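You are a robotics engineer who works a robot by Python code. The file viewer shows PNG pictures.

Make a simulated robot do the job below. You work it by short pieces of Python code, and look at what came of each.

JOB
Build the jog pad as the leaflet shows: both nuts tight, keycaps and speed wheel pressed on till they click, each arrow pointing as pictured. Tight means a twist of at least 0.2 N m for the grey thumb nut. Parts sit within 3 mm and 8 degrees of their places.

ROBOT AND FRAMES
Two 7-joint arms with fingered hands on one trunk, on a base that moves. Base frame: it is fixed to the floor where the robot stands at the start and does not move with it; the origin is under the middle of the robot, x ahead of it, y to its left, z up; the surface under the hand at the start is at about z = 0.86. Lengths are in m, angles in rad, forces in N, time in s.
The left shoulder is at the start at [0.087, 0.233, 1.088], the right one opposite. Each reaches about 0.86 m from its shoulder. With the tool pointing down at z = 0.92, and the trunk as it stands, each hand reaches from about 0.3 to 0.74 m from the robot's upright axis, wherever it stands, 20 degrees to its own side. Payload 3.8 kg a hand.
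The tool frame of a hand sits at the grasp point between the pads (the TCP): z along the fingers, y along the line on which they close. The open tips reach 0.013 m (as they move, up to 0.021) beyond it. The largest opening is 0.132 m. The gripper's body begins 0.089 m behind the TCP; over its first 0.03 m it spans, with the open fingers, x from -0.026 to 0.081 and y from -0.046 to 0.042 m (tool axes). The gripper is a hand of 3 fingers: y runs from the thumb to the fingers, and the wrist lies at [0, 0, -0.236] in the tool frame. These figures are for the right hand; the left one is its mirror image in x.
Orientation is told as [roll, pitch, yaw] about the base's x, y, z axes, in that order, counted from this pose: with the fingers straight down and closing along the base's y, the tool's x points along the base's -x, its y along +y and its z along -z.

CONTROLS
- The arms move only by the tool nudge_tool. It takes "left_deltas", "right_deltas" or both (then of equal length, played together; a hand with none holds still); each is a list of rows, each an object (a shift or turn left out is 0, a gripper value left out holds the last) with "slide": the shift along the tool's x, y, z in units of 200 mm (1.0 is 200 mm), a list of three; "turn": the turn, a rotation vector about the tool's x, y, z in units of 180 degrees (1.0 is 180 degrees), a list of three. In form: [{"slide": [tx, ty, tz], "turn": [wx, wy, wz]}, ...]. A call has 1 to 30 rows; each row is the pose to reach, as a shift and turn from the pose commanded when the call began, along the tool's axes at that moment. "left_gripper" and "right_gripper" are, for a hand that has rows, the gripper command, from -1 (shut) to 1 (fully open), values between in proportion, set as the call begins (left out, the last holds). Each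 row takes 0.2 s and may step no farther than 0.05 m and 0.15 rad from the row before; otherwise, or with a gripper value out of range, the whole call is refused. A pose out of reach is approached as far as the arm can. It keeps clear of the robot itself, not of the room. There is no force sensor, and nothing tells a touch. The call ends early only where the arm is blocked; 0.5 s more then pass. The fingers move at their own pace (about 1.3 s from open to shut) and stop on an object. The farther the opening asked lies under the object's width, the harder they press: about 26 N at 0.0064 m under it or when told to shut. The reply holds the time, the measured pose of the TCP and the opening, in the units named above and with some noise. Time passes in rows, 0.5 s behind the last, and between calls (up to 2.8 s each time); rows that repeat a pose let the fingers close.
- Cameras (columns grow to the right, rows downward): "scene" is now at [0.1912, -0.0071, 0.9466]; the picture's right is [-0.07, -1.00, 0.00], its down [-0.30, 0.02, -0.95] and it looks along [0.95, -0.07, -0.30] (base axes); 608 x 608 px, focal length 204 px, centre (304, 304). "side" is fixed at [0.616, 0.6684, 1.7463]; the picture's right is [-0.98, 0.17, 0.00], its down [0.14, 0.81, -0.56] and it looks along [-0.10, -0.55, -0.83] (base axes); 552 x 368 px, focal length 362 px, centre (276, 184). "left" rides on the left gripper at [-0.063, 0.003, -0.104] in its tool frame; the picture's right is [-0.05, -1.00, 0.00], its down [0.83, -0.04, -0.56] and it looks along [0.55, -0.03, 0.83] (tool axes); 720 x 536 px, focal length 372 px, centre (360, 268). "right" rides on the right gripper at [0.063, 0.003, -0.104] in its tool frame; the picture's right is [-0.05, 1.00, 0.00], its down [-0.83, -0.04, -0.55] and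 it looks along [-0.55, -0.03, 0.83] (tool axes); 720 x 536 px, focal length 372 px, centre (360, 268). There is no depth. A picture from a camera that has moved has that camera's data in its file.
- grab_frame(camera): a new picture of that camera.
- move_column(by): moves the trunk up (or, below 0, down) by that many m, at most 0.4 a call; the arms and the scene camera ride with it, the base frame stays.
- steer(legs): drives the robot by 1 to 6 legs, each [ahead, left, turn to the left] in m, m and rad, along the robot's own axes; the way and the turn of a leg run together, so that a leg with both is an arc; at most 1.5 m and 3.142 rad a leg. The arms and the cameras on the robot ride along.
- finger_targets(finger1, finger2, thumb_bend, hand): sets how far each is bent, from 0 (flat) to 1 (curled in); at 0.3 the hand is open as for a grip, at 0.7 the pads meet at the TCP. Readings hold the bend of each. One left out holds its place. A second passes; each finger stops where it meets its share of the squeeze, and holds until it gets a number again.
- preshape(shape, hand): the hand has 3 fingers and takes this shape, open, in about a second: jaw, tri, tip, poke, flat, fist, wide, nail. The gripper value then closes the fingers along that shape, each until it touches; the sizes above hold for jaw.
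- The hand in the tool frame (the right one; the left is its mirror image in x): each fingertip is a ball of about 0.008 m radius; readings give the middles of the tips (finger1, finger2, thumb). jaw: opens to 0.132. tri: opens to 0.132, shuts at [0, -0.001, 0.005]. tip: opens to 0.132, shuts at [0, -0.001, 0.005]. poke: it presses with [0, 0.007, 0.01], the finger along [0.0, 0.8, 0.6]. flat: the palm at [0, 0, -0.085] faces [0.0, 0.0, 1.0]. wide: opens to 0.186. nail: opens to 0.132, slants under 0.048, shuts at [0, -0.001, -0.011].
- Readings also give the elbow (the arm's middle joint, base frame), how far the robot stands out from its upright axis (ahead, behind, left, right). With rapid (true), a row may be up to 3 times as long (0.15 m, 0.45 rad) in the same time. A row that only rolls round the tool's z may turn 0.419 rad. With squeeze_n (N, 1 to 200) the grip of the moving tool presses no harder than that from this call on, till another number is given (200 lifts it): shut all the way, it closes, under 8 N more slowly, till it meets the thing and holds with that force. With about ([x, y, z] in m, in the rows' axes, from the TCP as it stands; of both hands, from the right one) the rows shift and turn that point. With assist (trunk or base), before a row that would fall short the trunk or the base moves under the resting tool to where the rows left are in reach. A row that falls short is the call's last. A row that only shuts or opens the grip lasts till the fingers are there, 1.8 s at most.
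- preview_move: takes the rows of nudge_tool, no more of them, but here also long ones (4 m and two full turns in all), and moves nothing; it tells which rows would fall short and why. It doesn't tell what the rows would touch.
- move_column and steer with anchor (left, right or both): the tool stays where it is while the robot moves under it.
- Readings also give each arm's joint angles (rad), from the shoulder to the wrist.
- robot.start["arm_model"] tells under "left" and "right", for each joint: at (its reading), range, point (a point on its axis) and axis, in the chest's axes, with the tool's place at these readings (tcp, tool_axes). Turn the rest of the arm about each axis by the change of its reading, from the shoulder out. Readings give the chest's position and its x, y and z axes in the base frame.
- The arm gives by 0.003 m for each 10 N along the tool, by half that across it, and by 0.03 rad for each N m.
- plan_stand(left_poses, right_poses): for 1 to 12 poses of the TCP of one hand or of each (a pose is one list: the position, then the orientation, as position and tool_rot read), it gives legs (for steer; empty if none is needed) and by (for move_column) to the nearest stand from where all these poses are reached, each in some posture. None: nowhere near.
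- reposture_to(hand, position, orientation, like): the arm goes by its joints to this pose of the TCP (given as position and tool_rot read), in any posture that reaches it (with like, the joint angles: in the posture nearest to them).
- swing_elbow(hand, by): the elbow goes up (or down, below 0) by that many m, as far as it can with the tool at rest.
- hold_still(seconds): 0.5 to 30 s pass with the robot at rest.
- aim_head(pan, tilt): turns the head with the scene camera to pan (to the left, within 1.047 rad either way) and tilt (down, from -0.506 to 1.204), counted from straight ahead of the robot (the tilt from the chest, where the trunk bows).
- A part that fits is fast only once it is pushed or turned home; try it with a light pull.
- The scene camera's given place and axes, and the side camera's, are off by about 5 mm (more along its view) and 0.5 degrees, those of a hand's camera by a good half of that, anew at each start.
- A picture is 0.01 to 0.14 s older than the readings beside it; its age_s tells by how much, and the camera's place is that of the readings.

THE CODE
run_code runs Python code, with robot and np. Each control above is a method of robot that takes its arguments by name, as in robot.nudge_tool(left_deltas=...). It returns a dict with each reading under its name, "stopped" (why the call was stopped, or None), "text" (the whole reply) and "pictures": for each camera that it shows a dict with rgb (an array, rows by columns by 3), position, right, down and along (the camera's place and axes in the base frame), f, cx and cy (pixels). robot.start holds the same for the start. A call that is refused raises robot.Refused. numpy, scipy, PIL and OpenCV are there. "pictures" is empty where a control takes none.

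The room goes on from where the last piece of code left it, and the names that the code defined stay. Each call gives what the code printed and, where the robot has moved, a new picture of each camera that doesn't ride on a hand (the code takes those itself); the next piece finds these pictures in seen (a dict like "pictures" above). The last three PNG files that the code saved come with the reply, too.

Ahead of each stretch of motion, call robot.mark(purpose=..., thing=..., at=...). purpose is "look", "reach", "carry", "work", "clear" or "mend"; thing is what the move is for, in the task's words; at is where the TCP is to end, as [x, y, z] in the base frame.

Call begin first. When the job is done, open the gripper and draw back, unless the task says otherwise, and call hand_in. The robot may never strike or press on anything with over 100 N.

Request:
begin()

```text
The code runs in /workdir/runs/start0.
t: 0.0
left_position: [0.4457, 0.2408, 1.1235]
left_tool_rot: [0.0, -0.001, 0.002]
left_gripper_width: 0.1317
left_shape: jaw
left_bend: [0.3, 0.3, 0.3]
left_fingertips: [[-0.0117, 0.074, 0.0051], [0.0122, 0.074, 0.0049], [0.0004, -0.0743, 0.0038]]
left_joint angles: [2.351, 1.37, -1.154, 1.716, -1.073, 2.011, -0.552]
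left_elbow: [0.2873, 0.4485, 1.2206]
right_position: [0.4323, -0.0764, 0.9874]
right_tool_rot: [0.001, -0.001, 0.0]
right_gripper_width: 0.1317
right_shape: jaw
right_bend: [0.3, 0.3, 0.3]
right_fingertips: [[0.0125, 0.074, 0.0054], [-0.0113, 0.074, 0.0048], [-0.0001, -0.0741, 0.0038]]
right_joint angles: [1.963, 0.894, -0.897, 1.918, 1.785, -1.918, -0.056]
right_elbow: [0.3866, -0.3522, 1.1167]
trunk travel left (down, up): [-0.375, 0.107]
robot x, y, heading: [0.001, 0.0027, -0.003]
stands out: [0.534, 0.28, 0.52, 0.42]
chest position: [0.0408, -0.0011, 1.0728]
chest axes: [[0.8929, 0.0, -0.4503], [0.0, 1.0, 0.0], [0.4503, 0.0, 0.8929]]
head pan, tilt: [-0.073, 0.309]
at 0 s; pictures: scene, side
```

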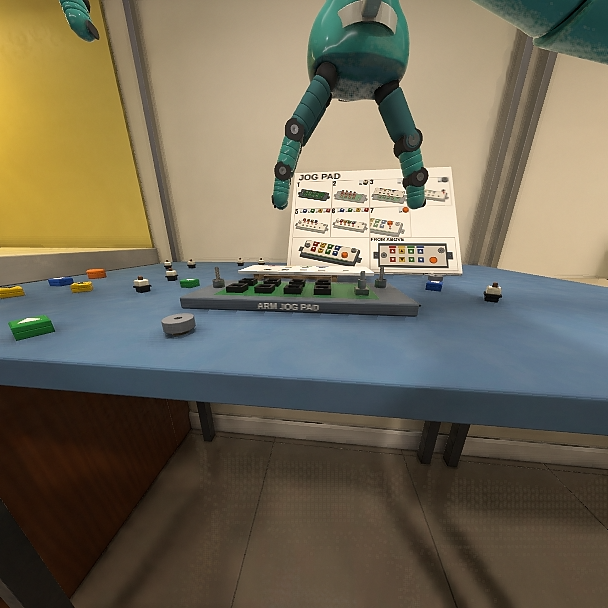

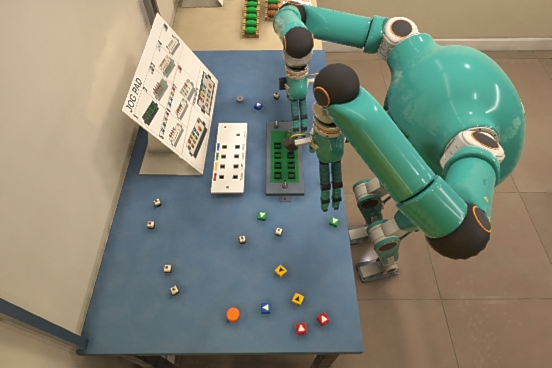

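```python
from PIL import Image
import cv2, json
def save(p,name,crop=None,s=1):
    im=Image.fromarray(np.asarray(p['rgb']).astype(np.uint8))
    if crop: im=im.crop(crop)
    if s!=1: im=im.resize((int(im.width*s),int(im.height*s)),Image.LANCZOS)
    im.save(name)
print(robot.start.keys())
print(robot.start['arm_model'])
P={}
for c in ['scene','side','left','right']:
    r=robot.grab_frame(camera=c); P[c]=r['pictures'][c]
    print({k:v for k,v in P[c].items() if k!='rgb'})
save(P['scene'],'a.png',(280,155,475,285),6)
save(P['left'],'b.png'); save(P['right'],'c.png')
print(r['text'])
```

```text
dict_keys(['stopped', 'text', 't', 'left_position', 'left_tool_rot', 'left_gripper_width', 'left_shape', 'left_bend', 'left_fingertips', 'left_joint angles', 'left_elbow', 'right_position', 'right_tool_rot', 'right_gripper_width', 'right_shape', 'right_bend', 'right_fingertips', 'right_joint angles', 'right_elbow', 'trunk travel left (down, up)', 'robot x, y, heading', 'stands out', 'chest position', 'chest axes', 'head pan, tilt', 'pictures', 'arm_model'])
{'left': {'at': [2.35096, 1.37043, -1.15296, 1.71479, -1.07373, 2.00992, -0.5517], 'range': [[-1.15192, 2.96706], [-0.40143, 2.56563], [-2.56563, 2.56563], [0.03491, 2.51327], [-2.86234, 2.86234], [-2.00713, 2.00713], [-3.00197, 3.00197]], 'point': [[0.02, 0.1739, 0.0], [0.0345, 0.2326, 0.0332], [0.0675, 0.3041, 0.0894], [0.1529, 0.4509, 0.241], [0.1862, 0.3964, 0.3175], [0.2333, 0.2406, 0.4378], [0.2581, 0.2405, 0.3887]], 'axis': [[0.0, -0.9553, -0.2955], [-0.7034, -0.2101, 0.6791], [-0.341, -0.7385, -0.5816], [0.8959, -0.068, -0.439], [-0.2328, 0.7698, -0.5943], [0.7598, 0.5254, 0.383], [-0.4505, 0.0007, 0.8928]], 'slides': [False, False, False, False, False, False, False], 'tcp': [0.3398, 0.2404, 0.2268], 'tool_axes': [[-0.8928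, -0.0014, -0.4505], [-0.001, 1.0, -0.0012], [0.4505, -0.0007, -0.8928]]}, 'right': {'at': [1.96437, 0.89274, -0.89692, 1.91794, 1.78582, -1.91881, -0.05603], 'range': [[-1.15192, 2.96706], [-0.40143, 2.56563], [-2.56563, 2.56563], [0.03491, 2.51327], [-2.86234, 2.86234], [-2.00713, 2.00713], [-3.00197, 3.00197]], 'point': [[0.02, -0.1739, 0.0], [0.0388, -0.2346, 0.027], [0.1129, -0.2771, 0.0723], [0.2907, -0.3515, 0.1935], [0.3035, -0.266, 0.243], [0.2819, -0.076, 0.3095], [0.3068, -0.076, 0.2605]], 'axis': [[0.0, -0.9553, 0.2955], [0.3834, -0.2729, -0.8823], [0.766, -0.4397, 0.4689], [-0.6216, -0.3207, 0.7147], [-0.1065, 0.9385, 0.3286], [0.8909, -0.0567, 0.4507], [0.4514, 0.0002, -0.8923]], 'slides': [False, False, False, False, False, False, False], 'tcp': [0.3886, -0.076, 0.0986], 'tool_axes': [[-0.8923, 0.0007, -0.4514], [0.0006, 1.0, 0.0005], [0.4514, 0.0002, -0.8923]]}}
{'position': array([ 0.1912, -0.0071,  0.9466]), 'right': array([-0.0738, -0.9973,  0.    ]), 'down': array([-0.3033,  0.0224, -0.9526]), 'along': array([ 0.95  , -0.0703, -0.3042]), 'f': 203.8, 'cx': 304.0, 'cy': 304.0, 'age_s': 0.083}
{'position': array([0.616 , 0.6684, 1.7463]), 'right': array([-0.9848,  0.1736,  0.    ]), 'down': array([ 0.1435,  0.8136, -0.5634]), 'along': array([-0.0978, -0.5548, -0.8262]), 'f': 361.9, 'cx': 276.0, 'cy': 184.0, 'age_s': 0.073}
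{'position': array([0.5106, 0.2445, 1.2279]), 'right': array([ 0.0529, -0.9986,  0.0017]), 'down': array([-0.8311, -0.043 ,  0.5544]), 'along': array([-0.5536, -0.0307, -0.8322]), 'f': 372.0, 'cx': 360.0, 'cy': 268.0, 'age_s': 0.092}
{'position': array([ 0.3701, -0.0707,  1.0916]), 'right': array([ 5.190e-02,  9.986e-01, -1.000e-04]), 'down': array([ 0.8299, -0.043 ,  0.5563]), 'along': array([ 0.5556, -0.0289, -0.8309]), 'f': 372.0, 'cx': 360.0, 'cy': 268.0, 'age_s': 0.096}
taken
at 0 s; pictures: a.png, b.png, c.png
```

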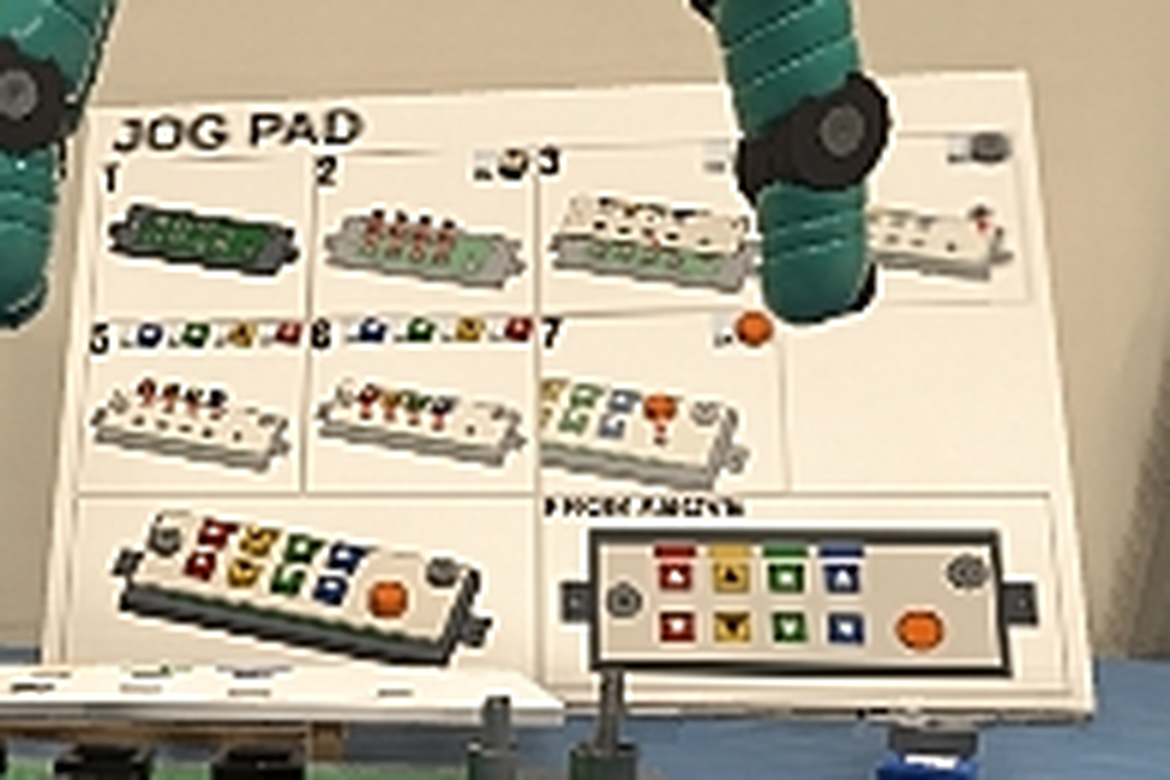

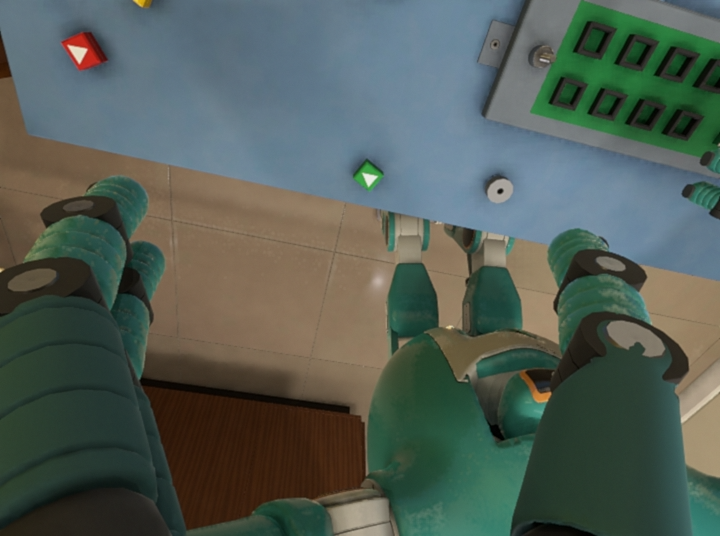

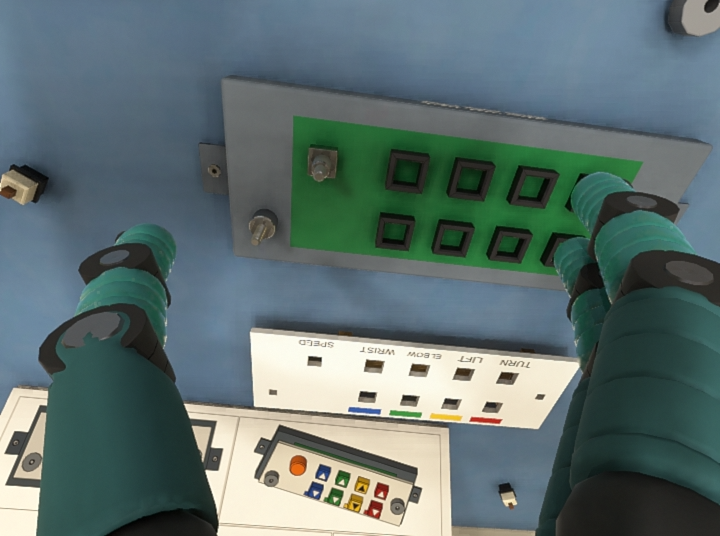

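```python
save(P['side'],'a.png',(70,10,370,360),3.5)
save(P['scene'],'b.png',(0,240,300,350),5)
im=Image.fromarray(P['right']['rgb']).rotate(180); im.crop((0,0,720,240)).resize((1800,600),Image.LANCZOS).save('c.png')
```

```text
at 0 s; pictures: a.png, b.png, c.png
```

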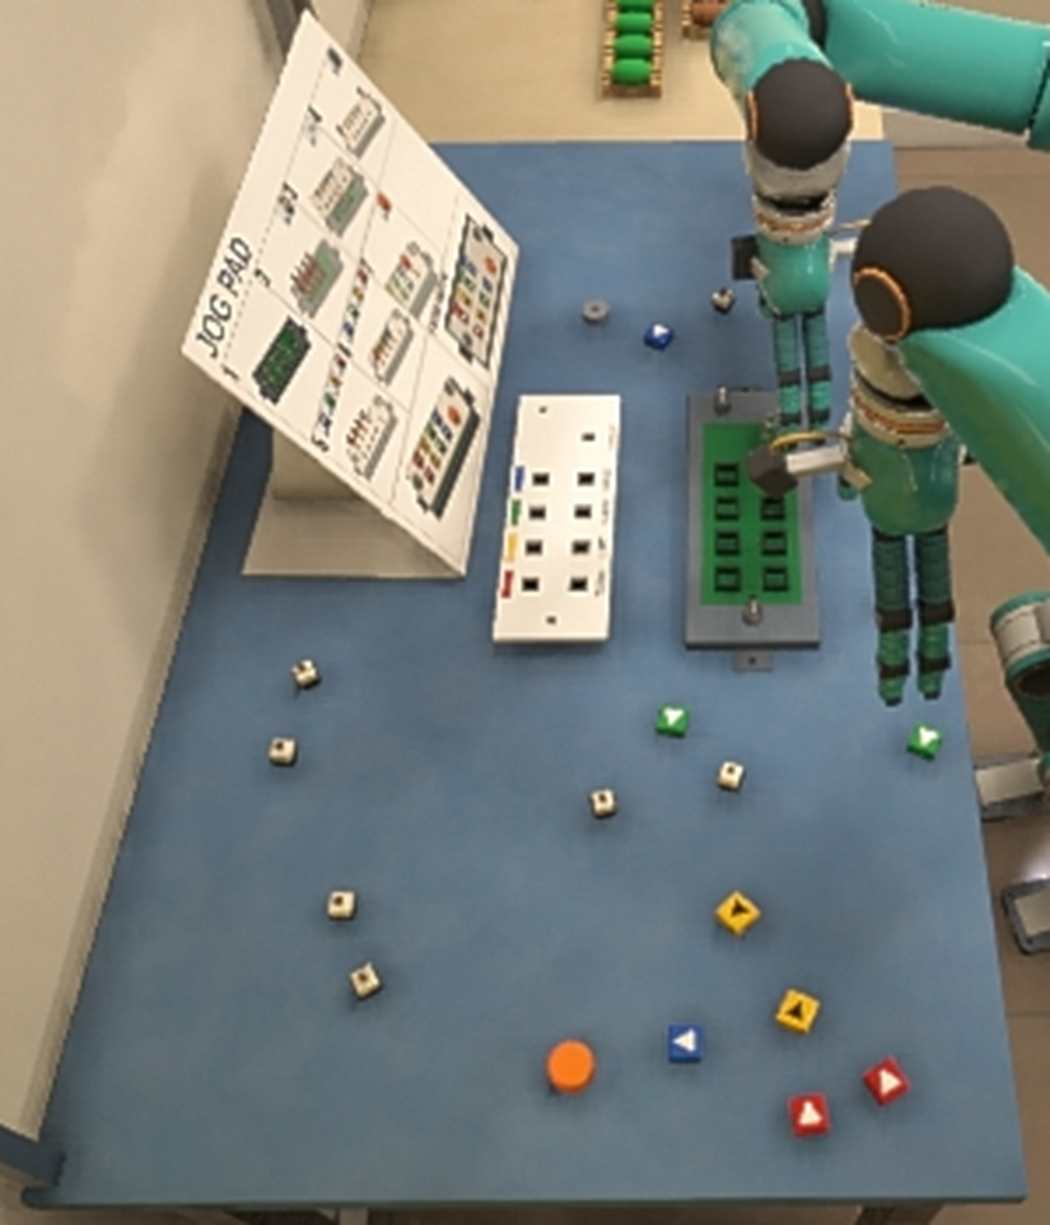

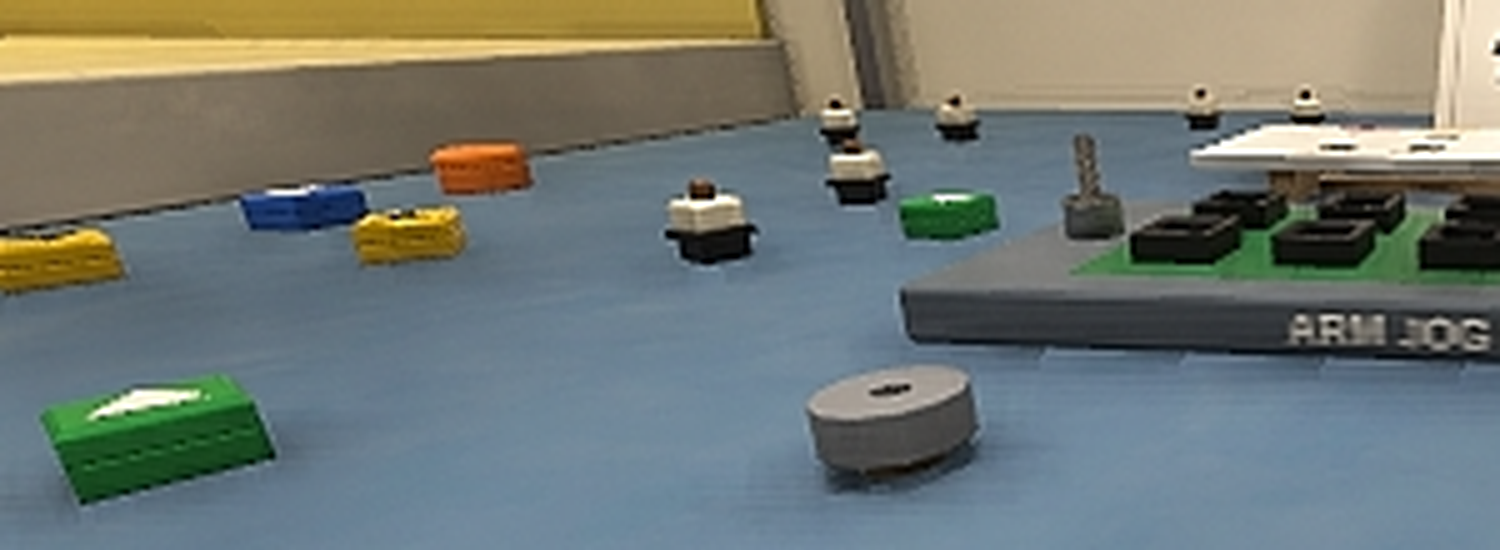

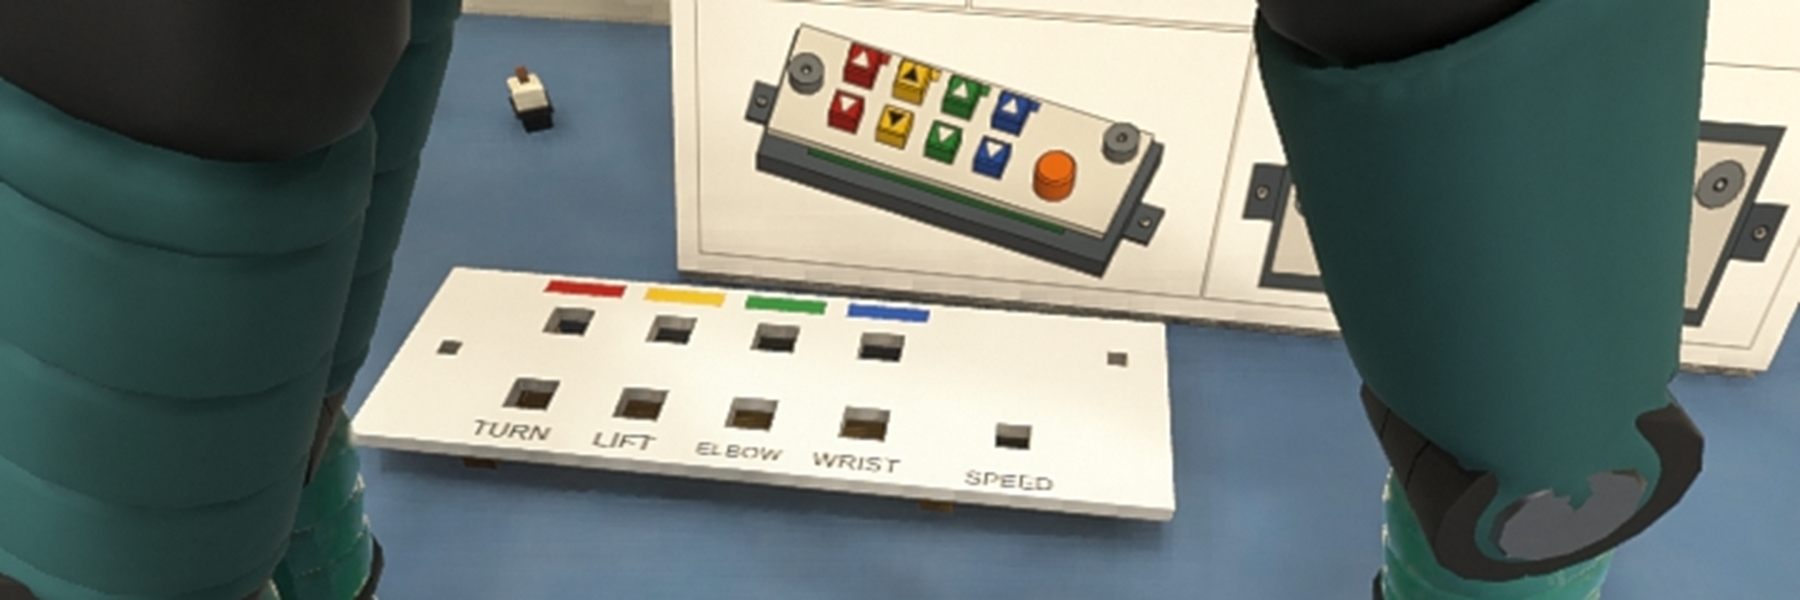

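```python
from scipy.spatial.transform import Rotation as Rot
np.set_printoptions(precision=4,suppress=True,linewidth=150)
def ray(p,u,v):
    d=np.array(p['along'])+np.array(p['right'])*(u-p['cx'])/p['f']+np.array(p['down'])*(v-p['cy'])/p['f']
    return np.array(p['position']),d/np.linalg.norm(d)
def onz(p,u,v,z):
    o,d=ray(p,u,v); return o+d*(z-o[2])/d[2]
def proj(p,X):
    d=np.asarray(X)-np.array(p['position']); z=d@np.array(p['along'])
    return np.stack([p['cx']+p['f']*(d@np.array(p['right']))/z,p['cy']+p['f']*(d@np.array(p['down']))/z],-1)
def tri(obs):
    A=np.zeros((3,3));b=np.zeros(3)
    for p,u,v in obs:
        o,d=ray(p,u,v);M=np.eye(3)-np.outer(d,d);A+=M;b+=M@o
    X=np.linalg.solve(A,b)
    return X,[proj(p,X)-[u,v] for p,u,v in obs]
S=P['side']
pts={'sw1':(305,673),'sw2':(283,750),'sw3':(342,904),'sw4':(365,980),'sw5':(602,802),'sw6':(731,775),'sw7':(723,298),'nutR':(595,311),'blueR':(658,334),'g1':(673,718),'g2':(925,740),'y1':(738,911),'y2':(797,1010),'bl':(685,1042),'wheel':(571,1064),'r1':(886,1080),'r2':(808,1113),'studL':(753,610),'studR':(722,400),'s00':(727,579),'s10':(775,579),'s03':(726,474),'plate a':(494,638),'plate b':(608,637),'plate c':(621,396),'plate d':(520,396),'edge1':(1025,1195),'edge2':(890,143),'edge3':(30,1200)}
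for k,(u,v) in pts.items():
    print(k,onz(S,70+u/3.5,10+v/3.5,0.87))
print(tri([(P['left'],499,189),(P['scene'],178,318),(P['right'],697,12)]))
print(tri([(P['left'],368,176),(P['scene'],31,320),(S,70+925/3.5,10+740/3.5)]))
print(tri([(P['left'],567,92),(S,70+775/3.5,10+579/3.5)]))
save(P['side'],'a.png',(220,40,360,200),7)
save(P['scene'],'b.png',(300,230,608,340),5)
save(P['scene'],'c.png',(150,240,450,330),6)
```

```text
sw1 [0.8548 0.0832 0.87  ]
sw2 [0.871  0.1516 0.87  ]
sw3 [0.8268 0.2865 0.87  ]
sw4 [0.8114 0.3455 0.87  ]
sw5 [0.6319 0.2388 0.87  ]
sw6 [0.5315 0.2334 0.87  ]
sw7 [ 0.4445 -0.2925  0.87  ]
nutR [ 0.5736 -0.2961  0.87  ]
blueR [ 0.5164 -0.253   0.87  ]
g1 [0.5678 0.1761 0.87  ]
g2 [0.3767 0.2298 0.87  ]
y1 [0.5459 0.3413 0.87  ]
y2 [0.5188 0.4182 0.87  ]
bl [0.5981 0.4262 0.87  ]
wheel [0.676  0.4272 0.87  ]
r1 [0.4699 0.4741 0.87  ]
r2 [0.5256 0.4856 0.87  ]
studL [0.4861 0.0856 0.87  ]
studR [ 0.4699 -0.1549  0.87  ]
s00 [0.5019 0.0504 0.87  ]
s10 [0.4616 0.0575 0.87  ]
s03 [ 0.4822 -0.0646  0.87  ]
plate a [0.7016 0.076  0.87  ]
plate b [0.6089 0.0913 0.87  ]
plate c [ 0.5631 -0.1766  0.87  ]
plate d [ 0.6571 -0.1932  0.87  ]
edge1 [0.4001 0.5582 0.87  ]
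edge2 [ 0.2167 -0.5081  0.87  ]
edge3 [1.0235 0.4512 0.87  ]
(array([0.3765, 0.0958, 0.8737]), [array([1.2144, 0.7881]), array([1.9193, 2.6077]), array([7.6659, 1.4068])])
(array([0.3816, 0.2305, 0.875 ]), [array([-1.3021,  2.6086]), array([-2.06  ,  1.2807]), array([-1.451 , -0.3648])])
(array([0.4675, 0.0701, 0.8893]), [array([-2.0646,  3.22  ]), array([-0.9003, -0.0959])])
at 0 s; pictures: a.png, b.png, c.png
```

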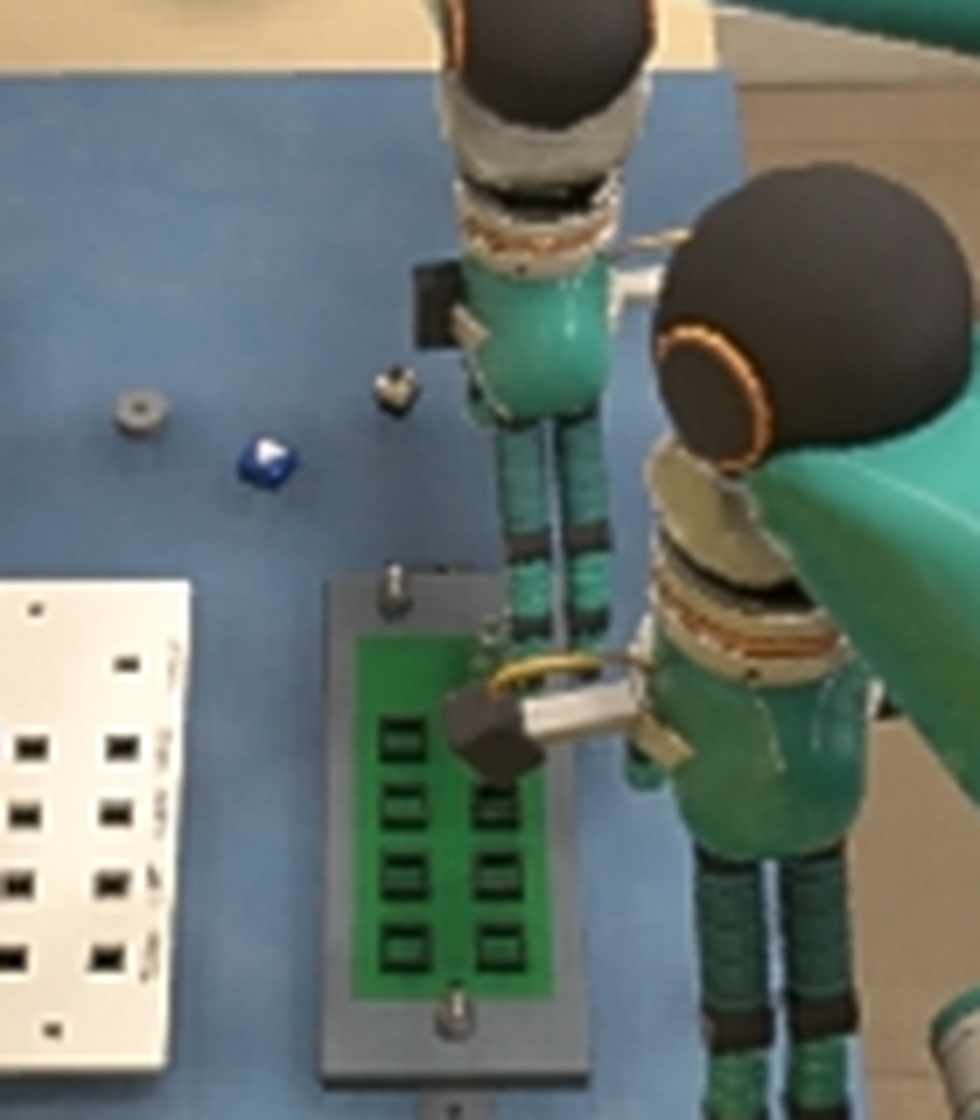

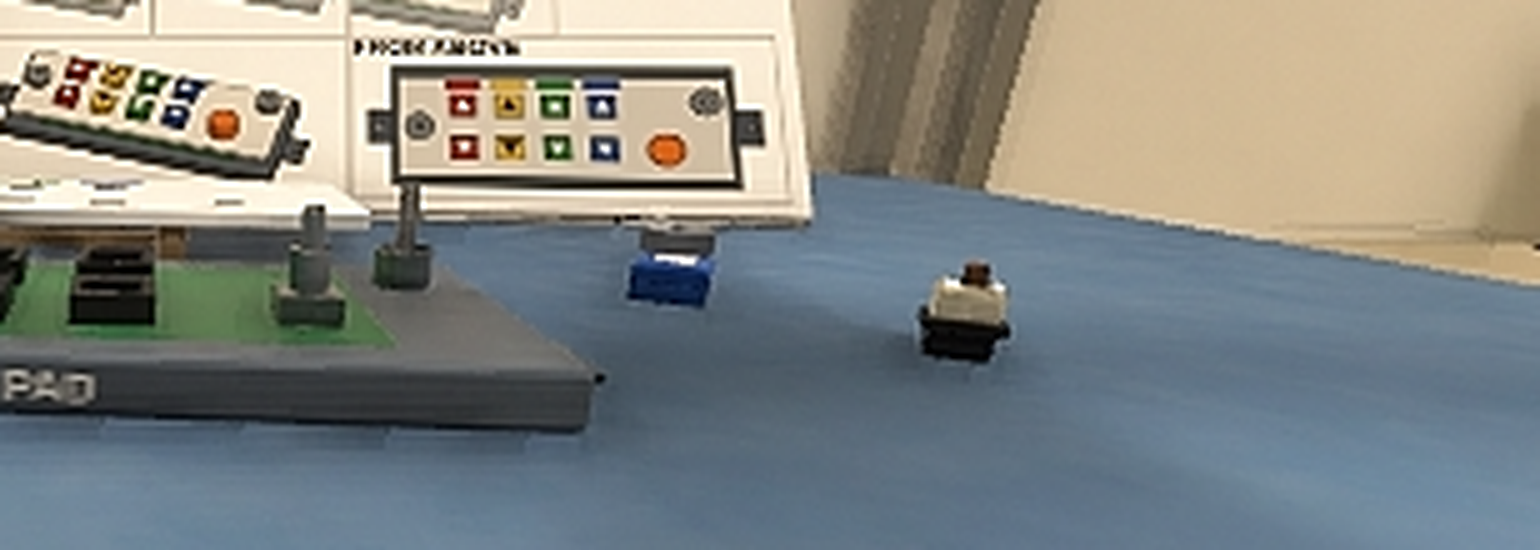

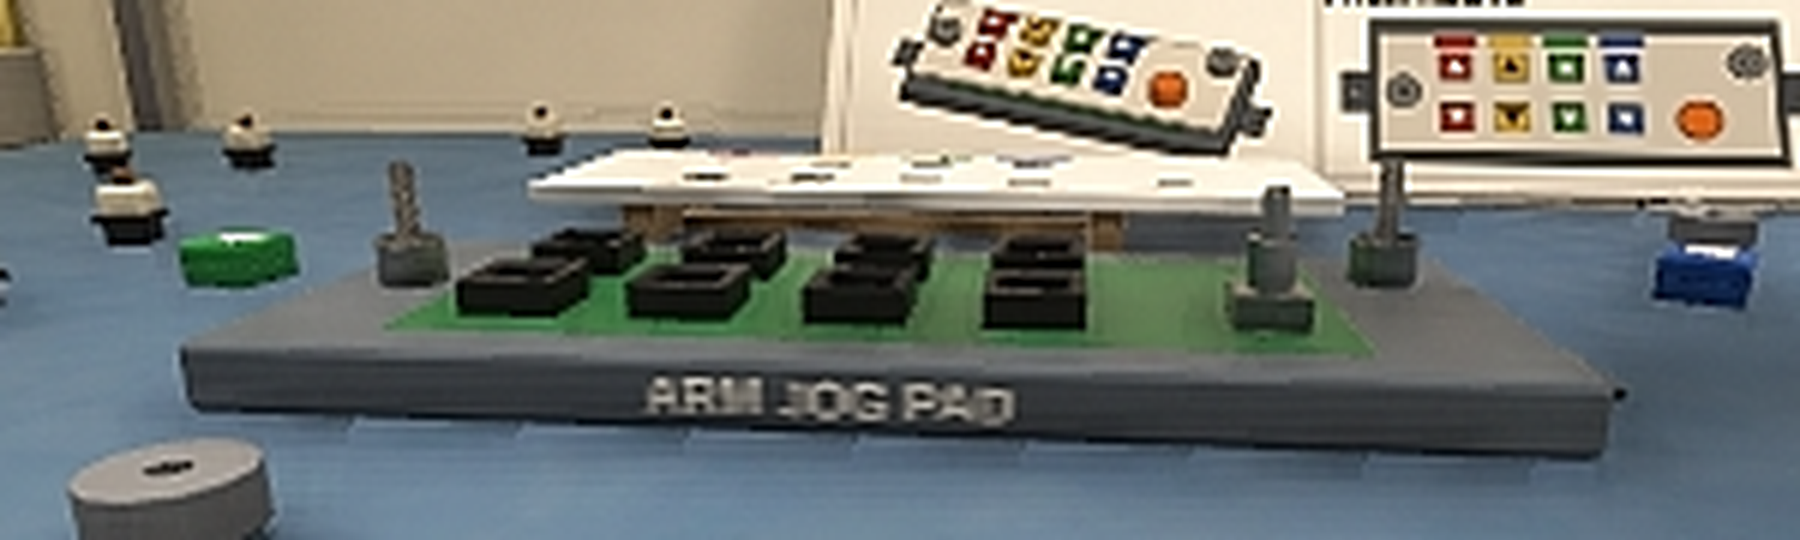

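```python
R0=np.diag([-1.,1,-1])
def Rof(rpy): return Rot.from_euler('xyz',rpy).as_matrix()@R0
def rpy_of(R): return Rot.from_matrix(R@R0.T).as_euler('xyz')
far=[[0.871,0.152,0.88,0,0,0],[0.855,0.083,0.88,0,0,0],[0.827,0.287,0.88,0,0,0],[0.811,0.346,0.88,0,0,0]]
pad=[[0.50,0.05,0.89,0,0,-0.17],[0.44,-0.06,0.89,0,0,-0.17]]
for L in [far[:1],far,far+pad,[[0.676,0.427,0.88,0,0,0],[0.5256,0.4856,0.88,0,0,0],[0.3767,0.2298,0.88,0,0,0],[0.3765,0.096,0.88,0,0,0],[0.43,-0.13,0.89,0,0,0]]+pad]:
    r=robot.plan_stand(left_poses=L); print(r['text'] if r else r)
def rowto(p0,Rm0,p,Rm):
    return {'slide':list(Rm0.T@(np.array(p)-p0)/0.2),'turn':list(Rot.from_matrix(Rm0.T@Rm).as_rotvec()/np.pi)}
p0=np.array(robot.start['left_position']);Rm0=Rof(robot.start['left_tool_rot'])
for t in [[0.871,0.152,0.88],[0.75,0.152,0.88],[0.72,0.2,0.88],[0.676,0.427,0.88]]:
    r=robot.preview_move(left_deltas=[rowto(p0,Rm0,t,Rm0)]); print(t,r['text'])
```

```text
legs: [[0.15, 0.075, 0.0], [0.0, 0.0, -1.047]]
by: 0.0
legs: [[0.15, 0.075, 0.0], [0.0, 0.0, -1.047]]
by: 0.0
legs: [[0.15, 0.075, 0.0], [0.0, 0.0, -0.524]]
by: 0.0
legs: [[0.075, 0.075, 0.0], [0.0, 0.0, -0.262]]
by: -0.2
[0.871, 0.152, 0.88] left hand would fall short: row 1 (row 1: the arm is stretched; short by 0.205 m and 0.0 rad; no clear posture reaches the last pose from here; it does with the base 0.3 m ahead and 0.0 to the left; with assist the robot looks for a place from which the rows are in reach)
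left fingertips at the last pose, as now bent (base frame): [[0.884, 0.225, 0.875], [0.86, 0.225, 0.875], [0.872, 0.076, 0.876]]
[0.75, 0.152, 0.88] left hand would fall short: row 1 (row 1: the arm is stretched; short by 0.061 m and 0.0 rad; no clear posture reaches the last pose from here; it does with the base 0.1 m ahead and 0.0 to the left; it does with the tool turned by [0.0, -0.524, 0.0] rad about the base axes; with assist the robot looks for a place from which the rows are in reach)
left fingertips at the last pose, as now bent (base frame): [[0.763, 0.225, 0.875], [0.739, 0.225, 0.875], [0.751, 0.076, 0.876]]
[0.72, 0.2, 0.88] left hand would fall short: row 1 (row 1: the arm is stretched; short by 0.016 m and 0.0 rad; no clear posture reaches the last pose from here; it does with the base 0.1 m ahead and 0.0 to the left; it does with the tool turned by [0.0, -0.262, 0.0] rad about the base axes; with assist the robot looks for a place from which the rows are in reach)
left fingertips at the last pose, as now bent (base frame): [[0.733, 0.273, 0.875], [0.709, 0.273, 0.875], [0.721, 0.124, 0.876]]
[0.676, 0.427, 0.88] every row is in reach
left fingertips at the last pose, as now bent (base frame): [[0.689, 0.5, 0.875], [0.665, 0.5, 0.875], [0.677, 0.351, 0.876]]
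at 0 s; pictures: scene, side
```

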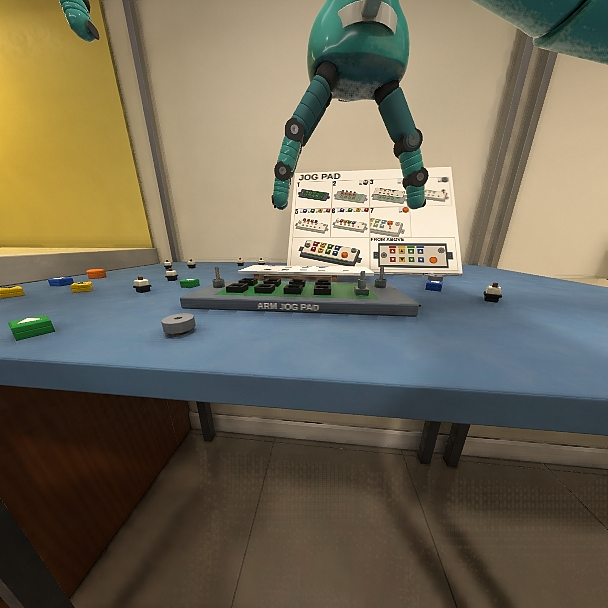

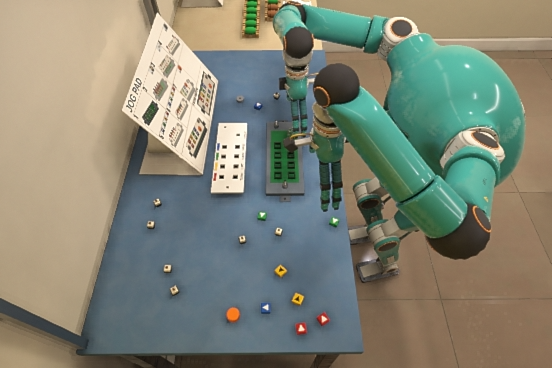

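```python
rs=[robot.grab_frame(camera='right') for i in range(6)]
print(rs[0].keys())
for r in rs: print(r['pictures']['right']['position'],r['pictures']['right']['along'],r['pictures']['right']['age_s'],r.get('t'))
a=np.stack([r['pictures']['right']['rgb'].astype(float) for r in rs]); print(a.std(0).mean())
def avgpic(cam,n=5):
    ps=[robot.grab_frame(camera=cam)['pictures'][cam] for i in range(n)]
    q=dict(ps[-1])
    q['rgb']=np.mean([p['rgb'].astype(float) for p in ps],0).round().astype(np.uint8)
    for k in ['position','right','down','along']: q[k]=np.mean([p[k] for p in ps],0)
    return q
R_0=avgpic('right',8);L_0=avgpic('left',8);S_0=avgpic('side',8);C_0=avgpic('scene',8)
save(R_0,'a.png',(180,60,720,300),3.3)
save(R_0,'b.png',(0,140,90,230),8)
save(C_0,'c.png',(280,155,475,285),7)
```

```text
dict_keys(['stopped', 'text', 'taken', 'pictures'])
[ 0.3701 -0.0707  1.0916] [ 0.5556 -0.0289 -0.8309] 0.096 None
[ 0.3701 -0.0707  1.0916] [ 0.5556 -0.0289 -0.8309] 0.096 None
[ 0.3701 -0.0707  1.0916] [ 0.5556 -0.0289 -0.8309] 0.096 None
[ 0.3701 -0.0707  1.0916] [ 0.5556 -0.0289 -0.8309] 0.096 None
[ 0.3701 -0.0707  1.0916] [ 0.5556 -0.0289 -0.8309] 0.096 None
[ 0.3701 -0.0707  1.0916] [ 0.5556 -0.0289 -0.8309] 0.096 None
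3.64757318893176
at 0 s; pictures: a.png, b.png, c.png
```

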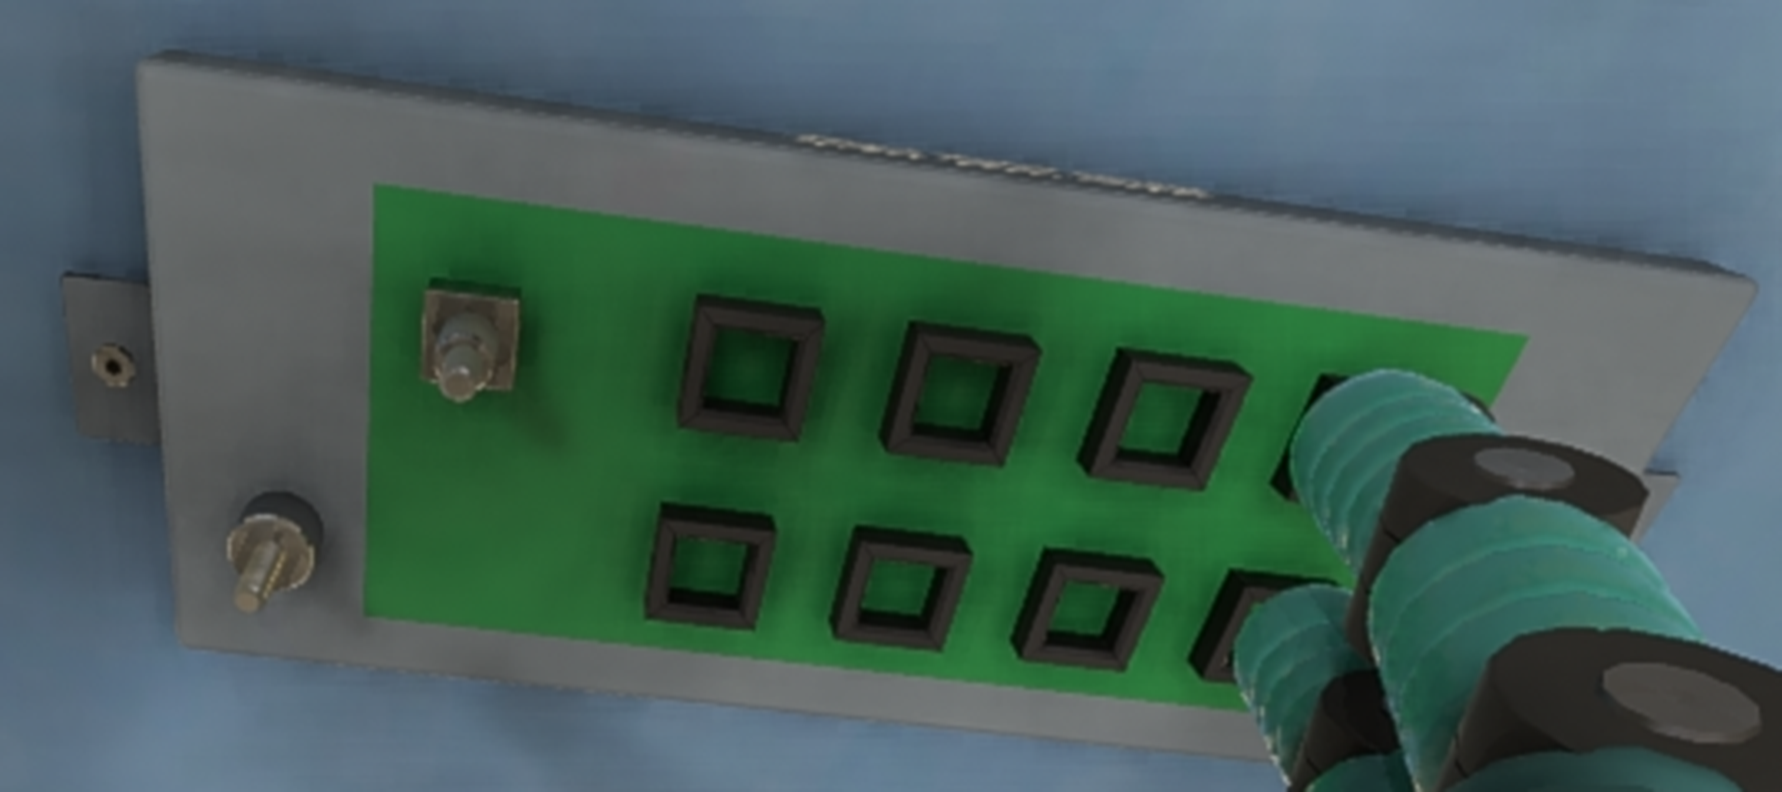

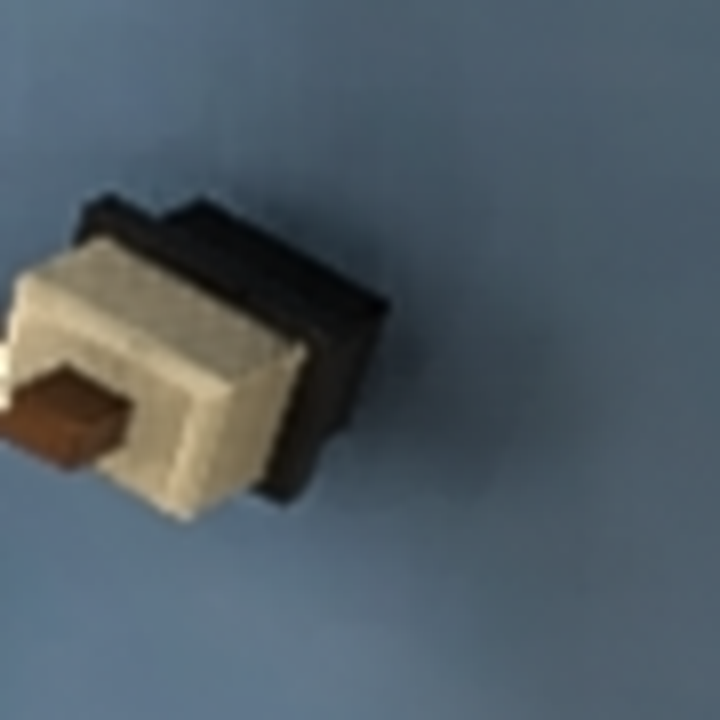

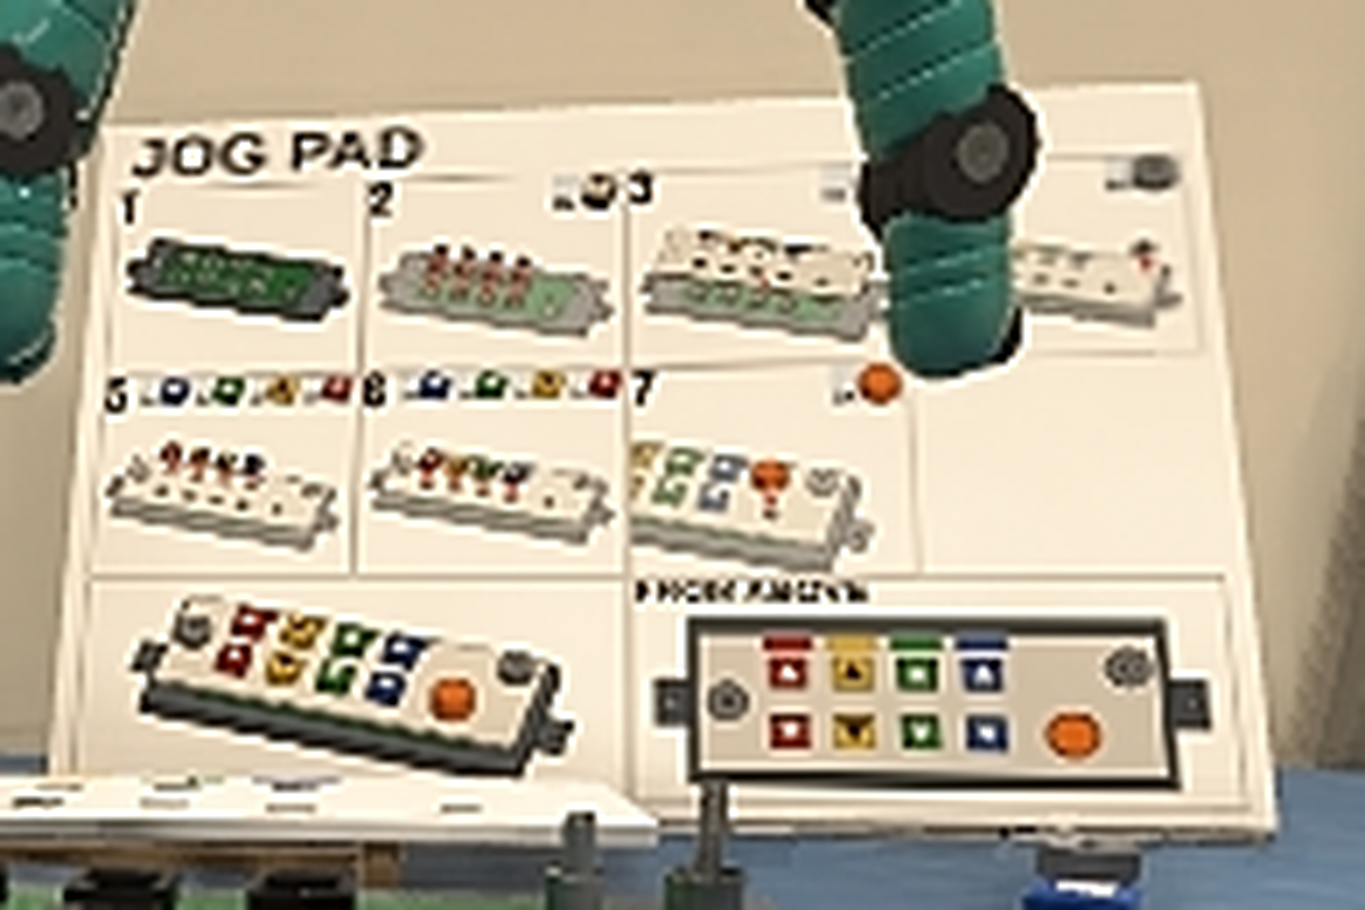

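```python
def rect(p,c,z,half=(0.05,0.05),res=0.0002,yaw=0.0,grid=0.01):
    # top-down view; image up = +x' (yawed), image left = +y'
    nh=int(2*half[0]/res);nw=int(2*half[1]/res)
    a=half[0]-(np.arange(nh)+.5)*res; b=half[1]-(np.arange(nw)+.5)*res
    A,B=np.meshgrid(a,b,indexing='ij'); cs,sn=np.cos(yaw),np.sin(yaw)
    X=np.stack([c[0]+cs*A-sn*B,c[1]+sn*A+cs*B,np.full_like(A,z)],-1)
    uv=proj(p,X).astype(np.float32)-0.5
    im=cv2.remap(np.ascontiguousarray(p['rgb']),uv[...,0],uv[...,1],cv2.INTER_CUBIC)
    if grid:
        for k in np.arange(-int(half[0]/grid),int(half[0]/grid)+1):
            for l in np.arange(-int(half[1]/grid),int(half[1]/grid)+1):
                cv2.circle(im,(int((half[1]-l*grid)/res),int((half[0]-k*grid)/res)),3 if k==0 and l==0 else 1,(255,0,255),-1)
    return im
def sv(im,name): Image.fromarray(im).save(name)
sv(rect(R_0,(0.47,-0.03),0.885,(0.075,0.17),0.0002,-0.17),'a.png')
sv(rect(L_0,(0.47,-0.03),0.885,(0.075,0.17),0.0002,-0.17),'b.png')
sv(rect(R_0,(0.62,-0.05),0.885,(0.075,0.17),0.0002,-0.17),'c.png')
```

```text
at 0 s; pictures: a.png, b.png, c.png
```

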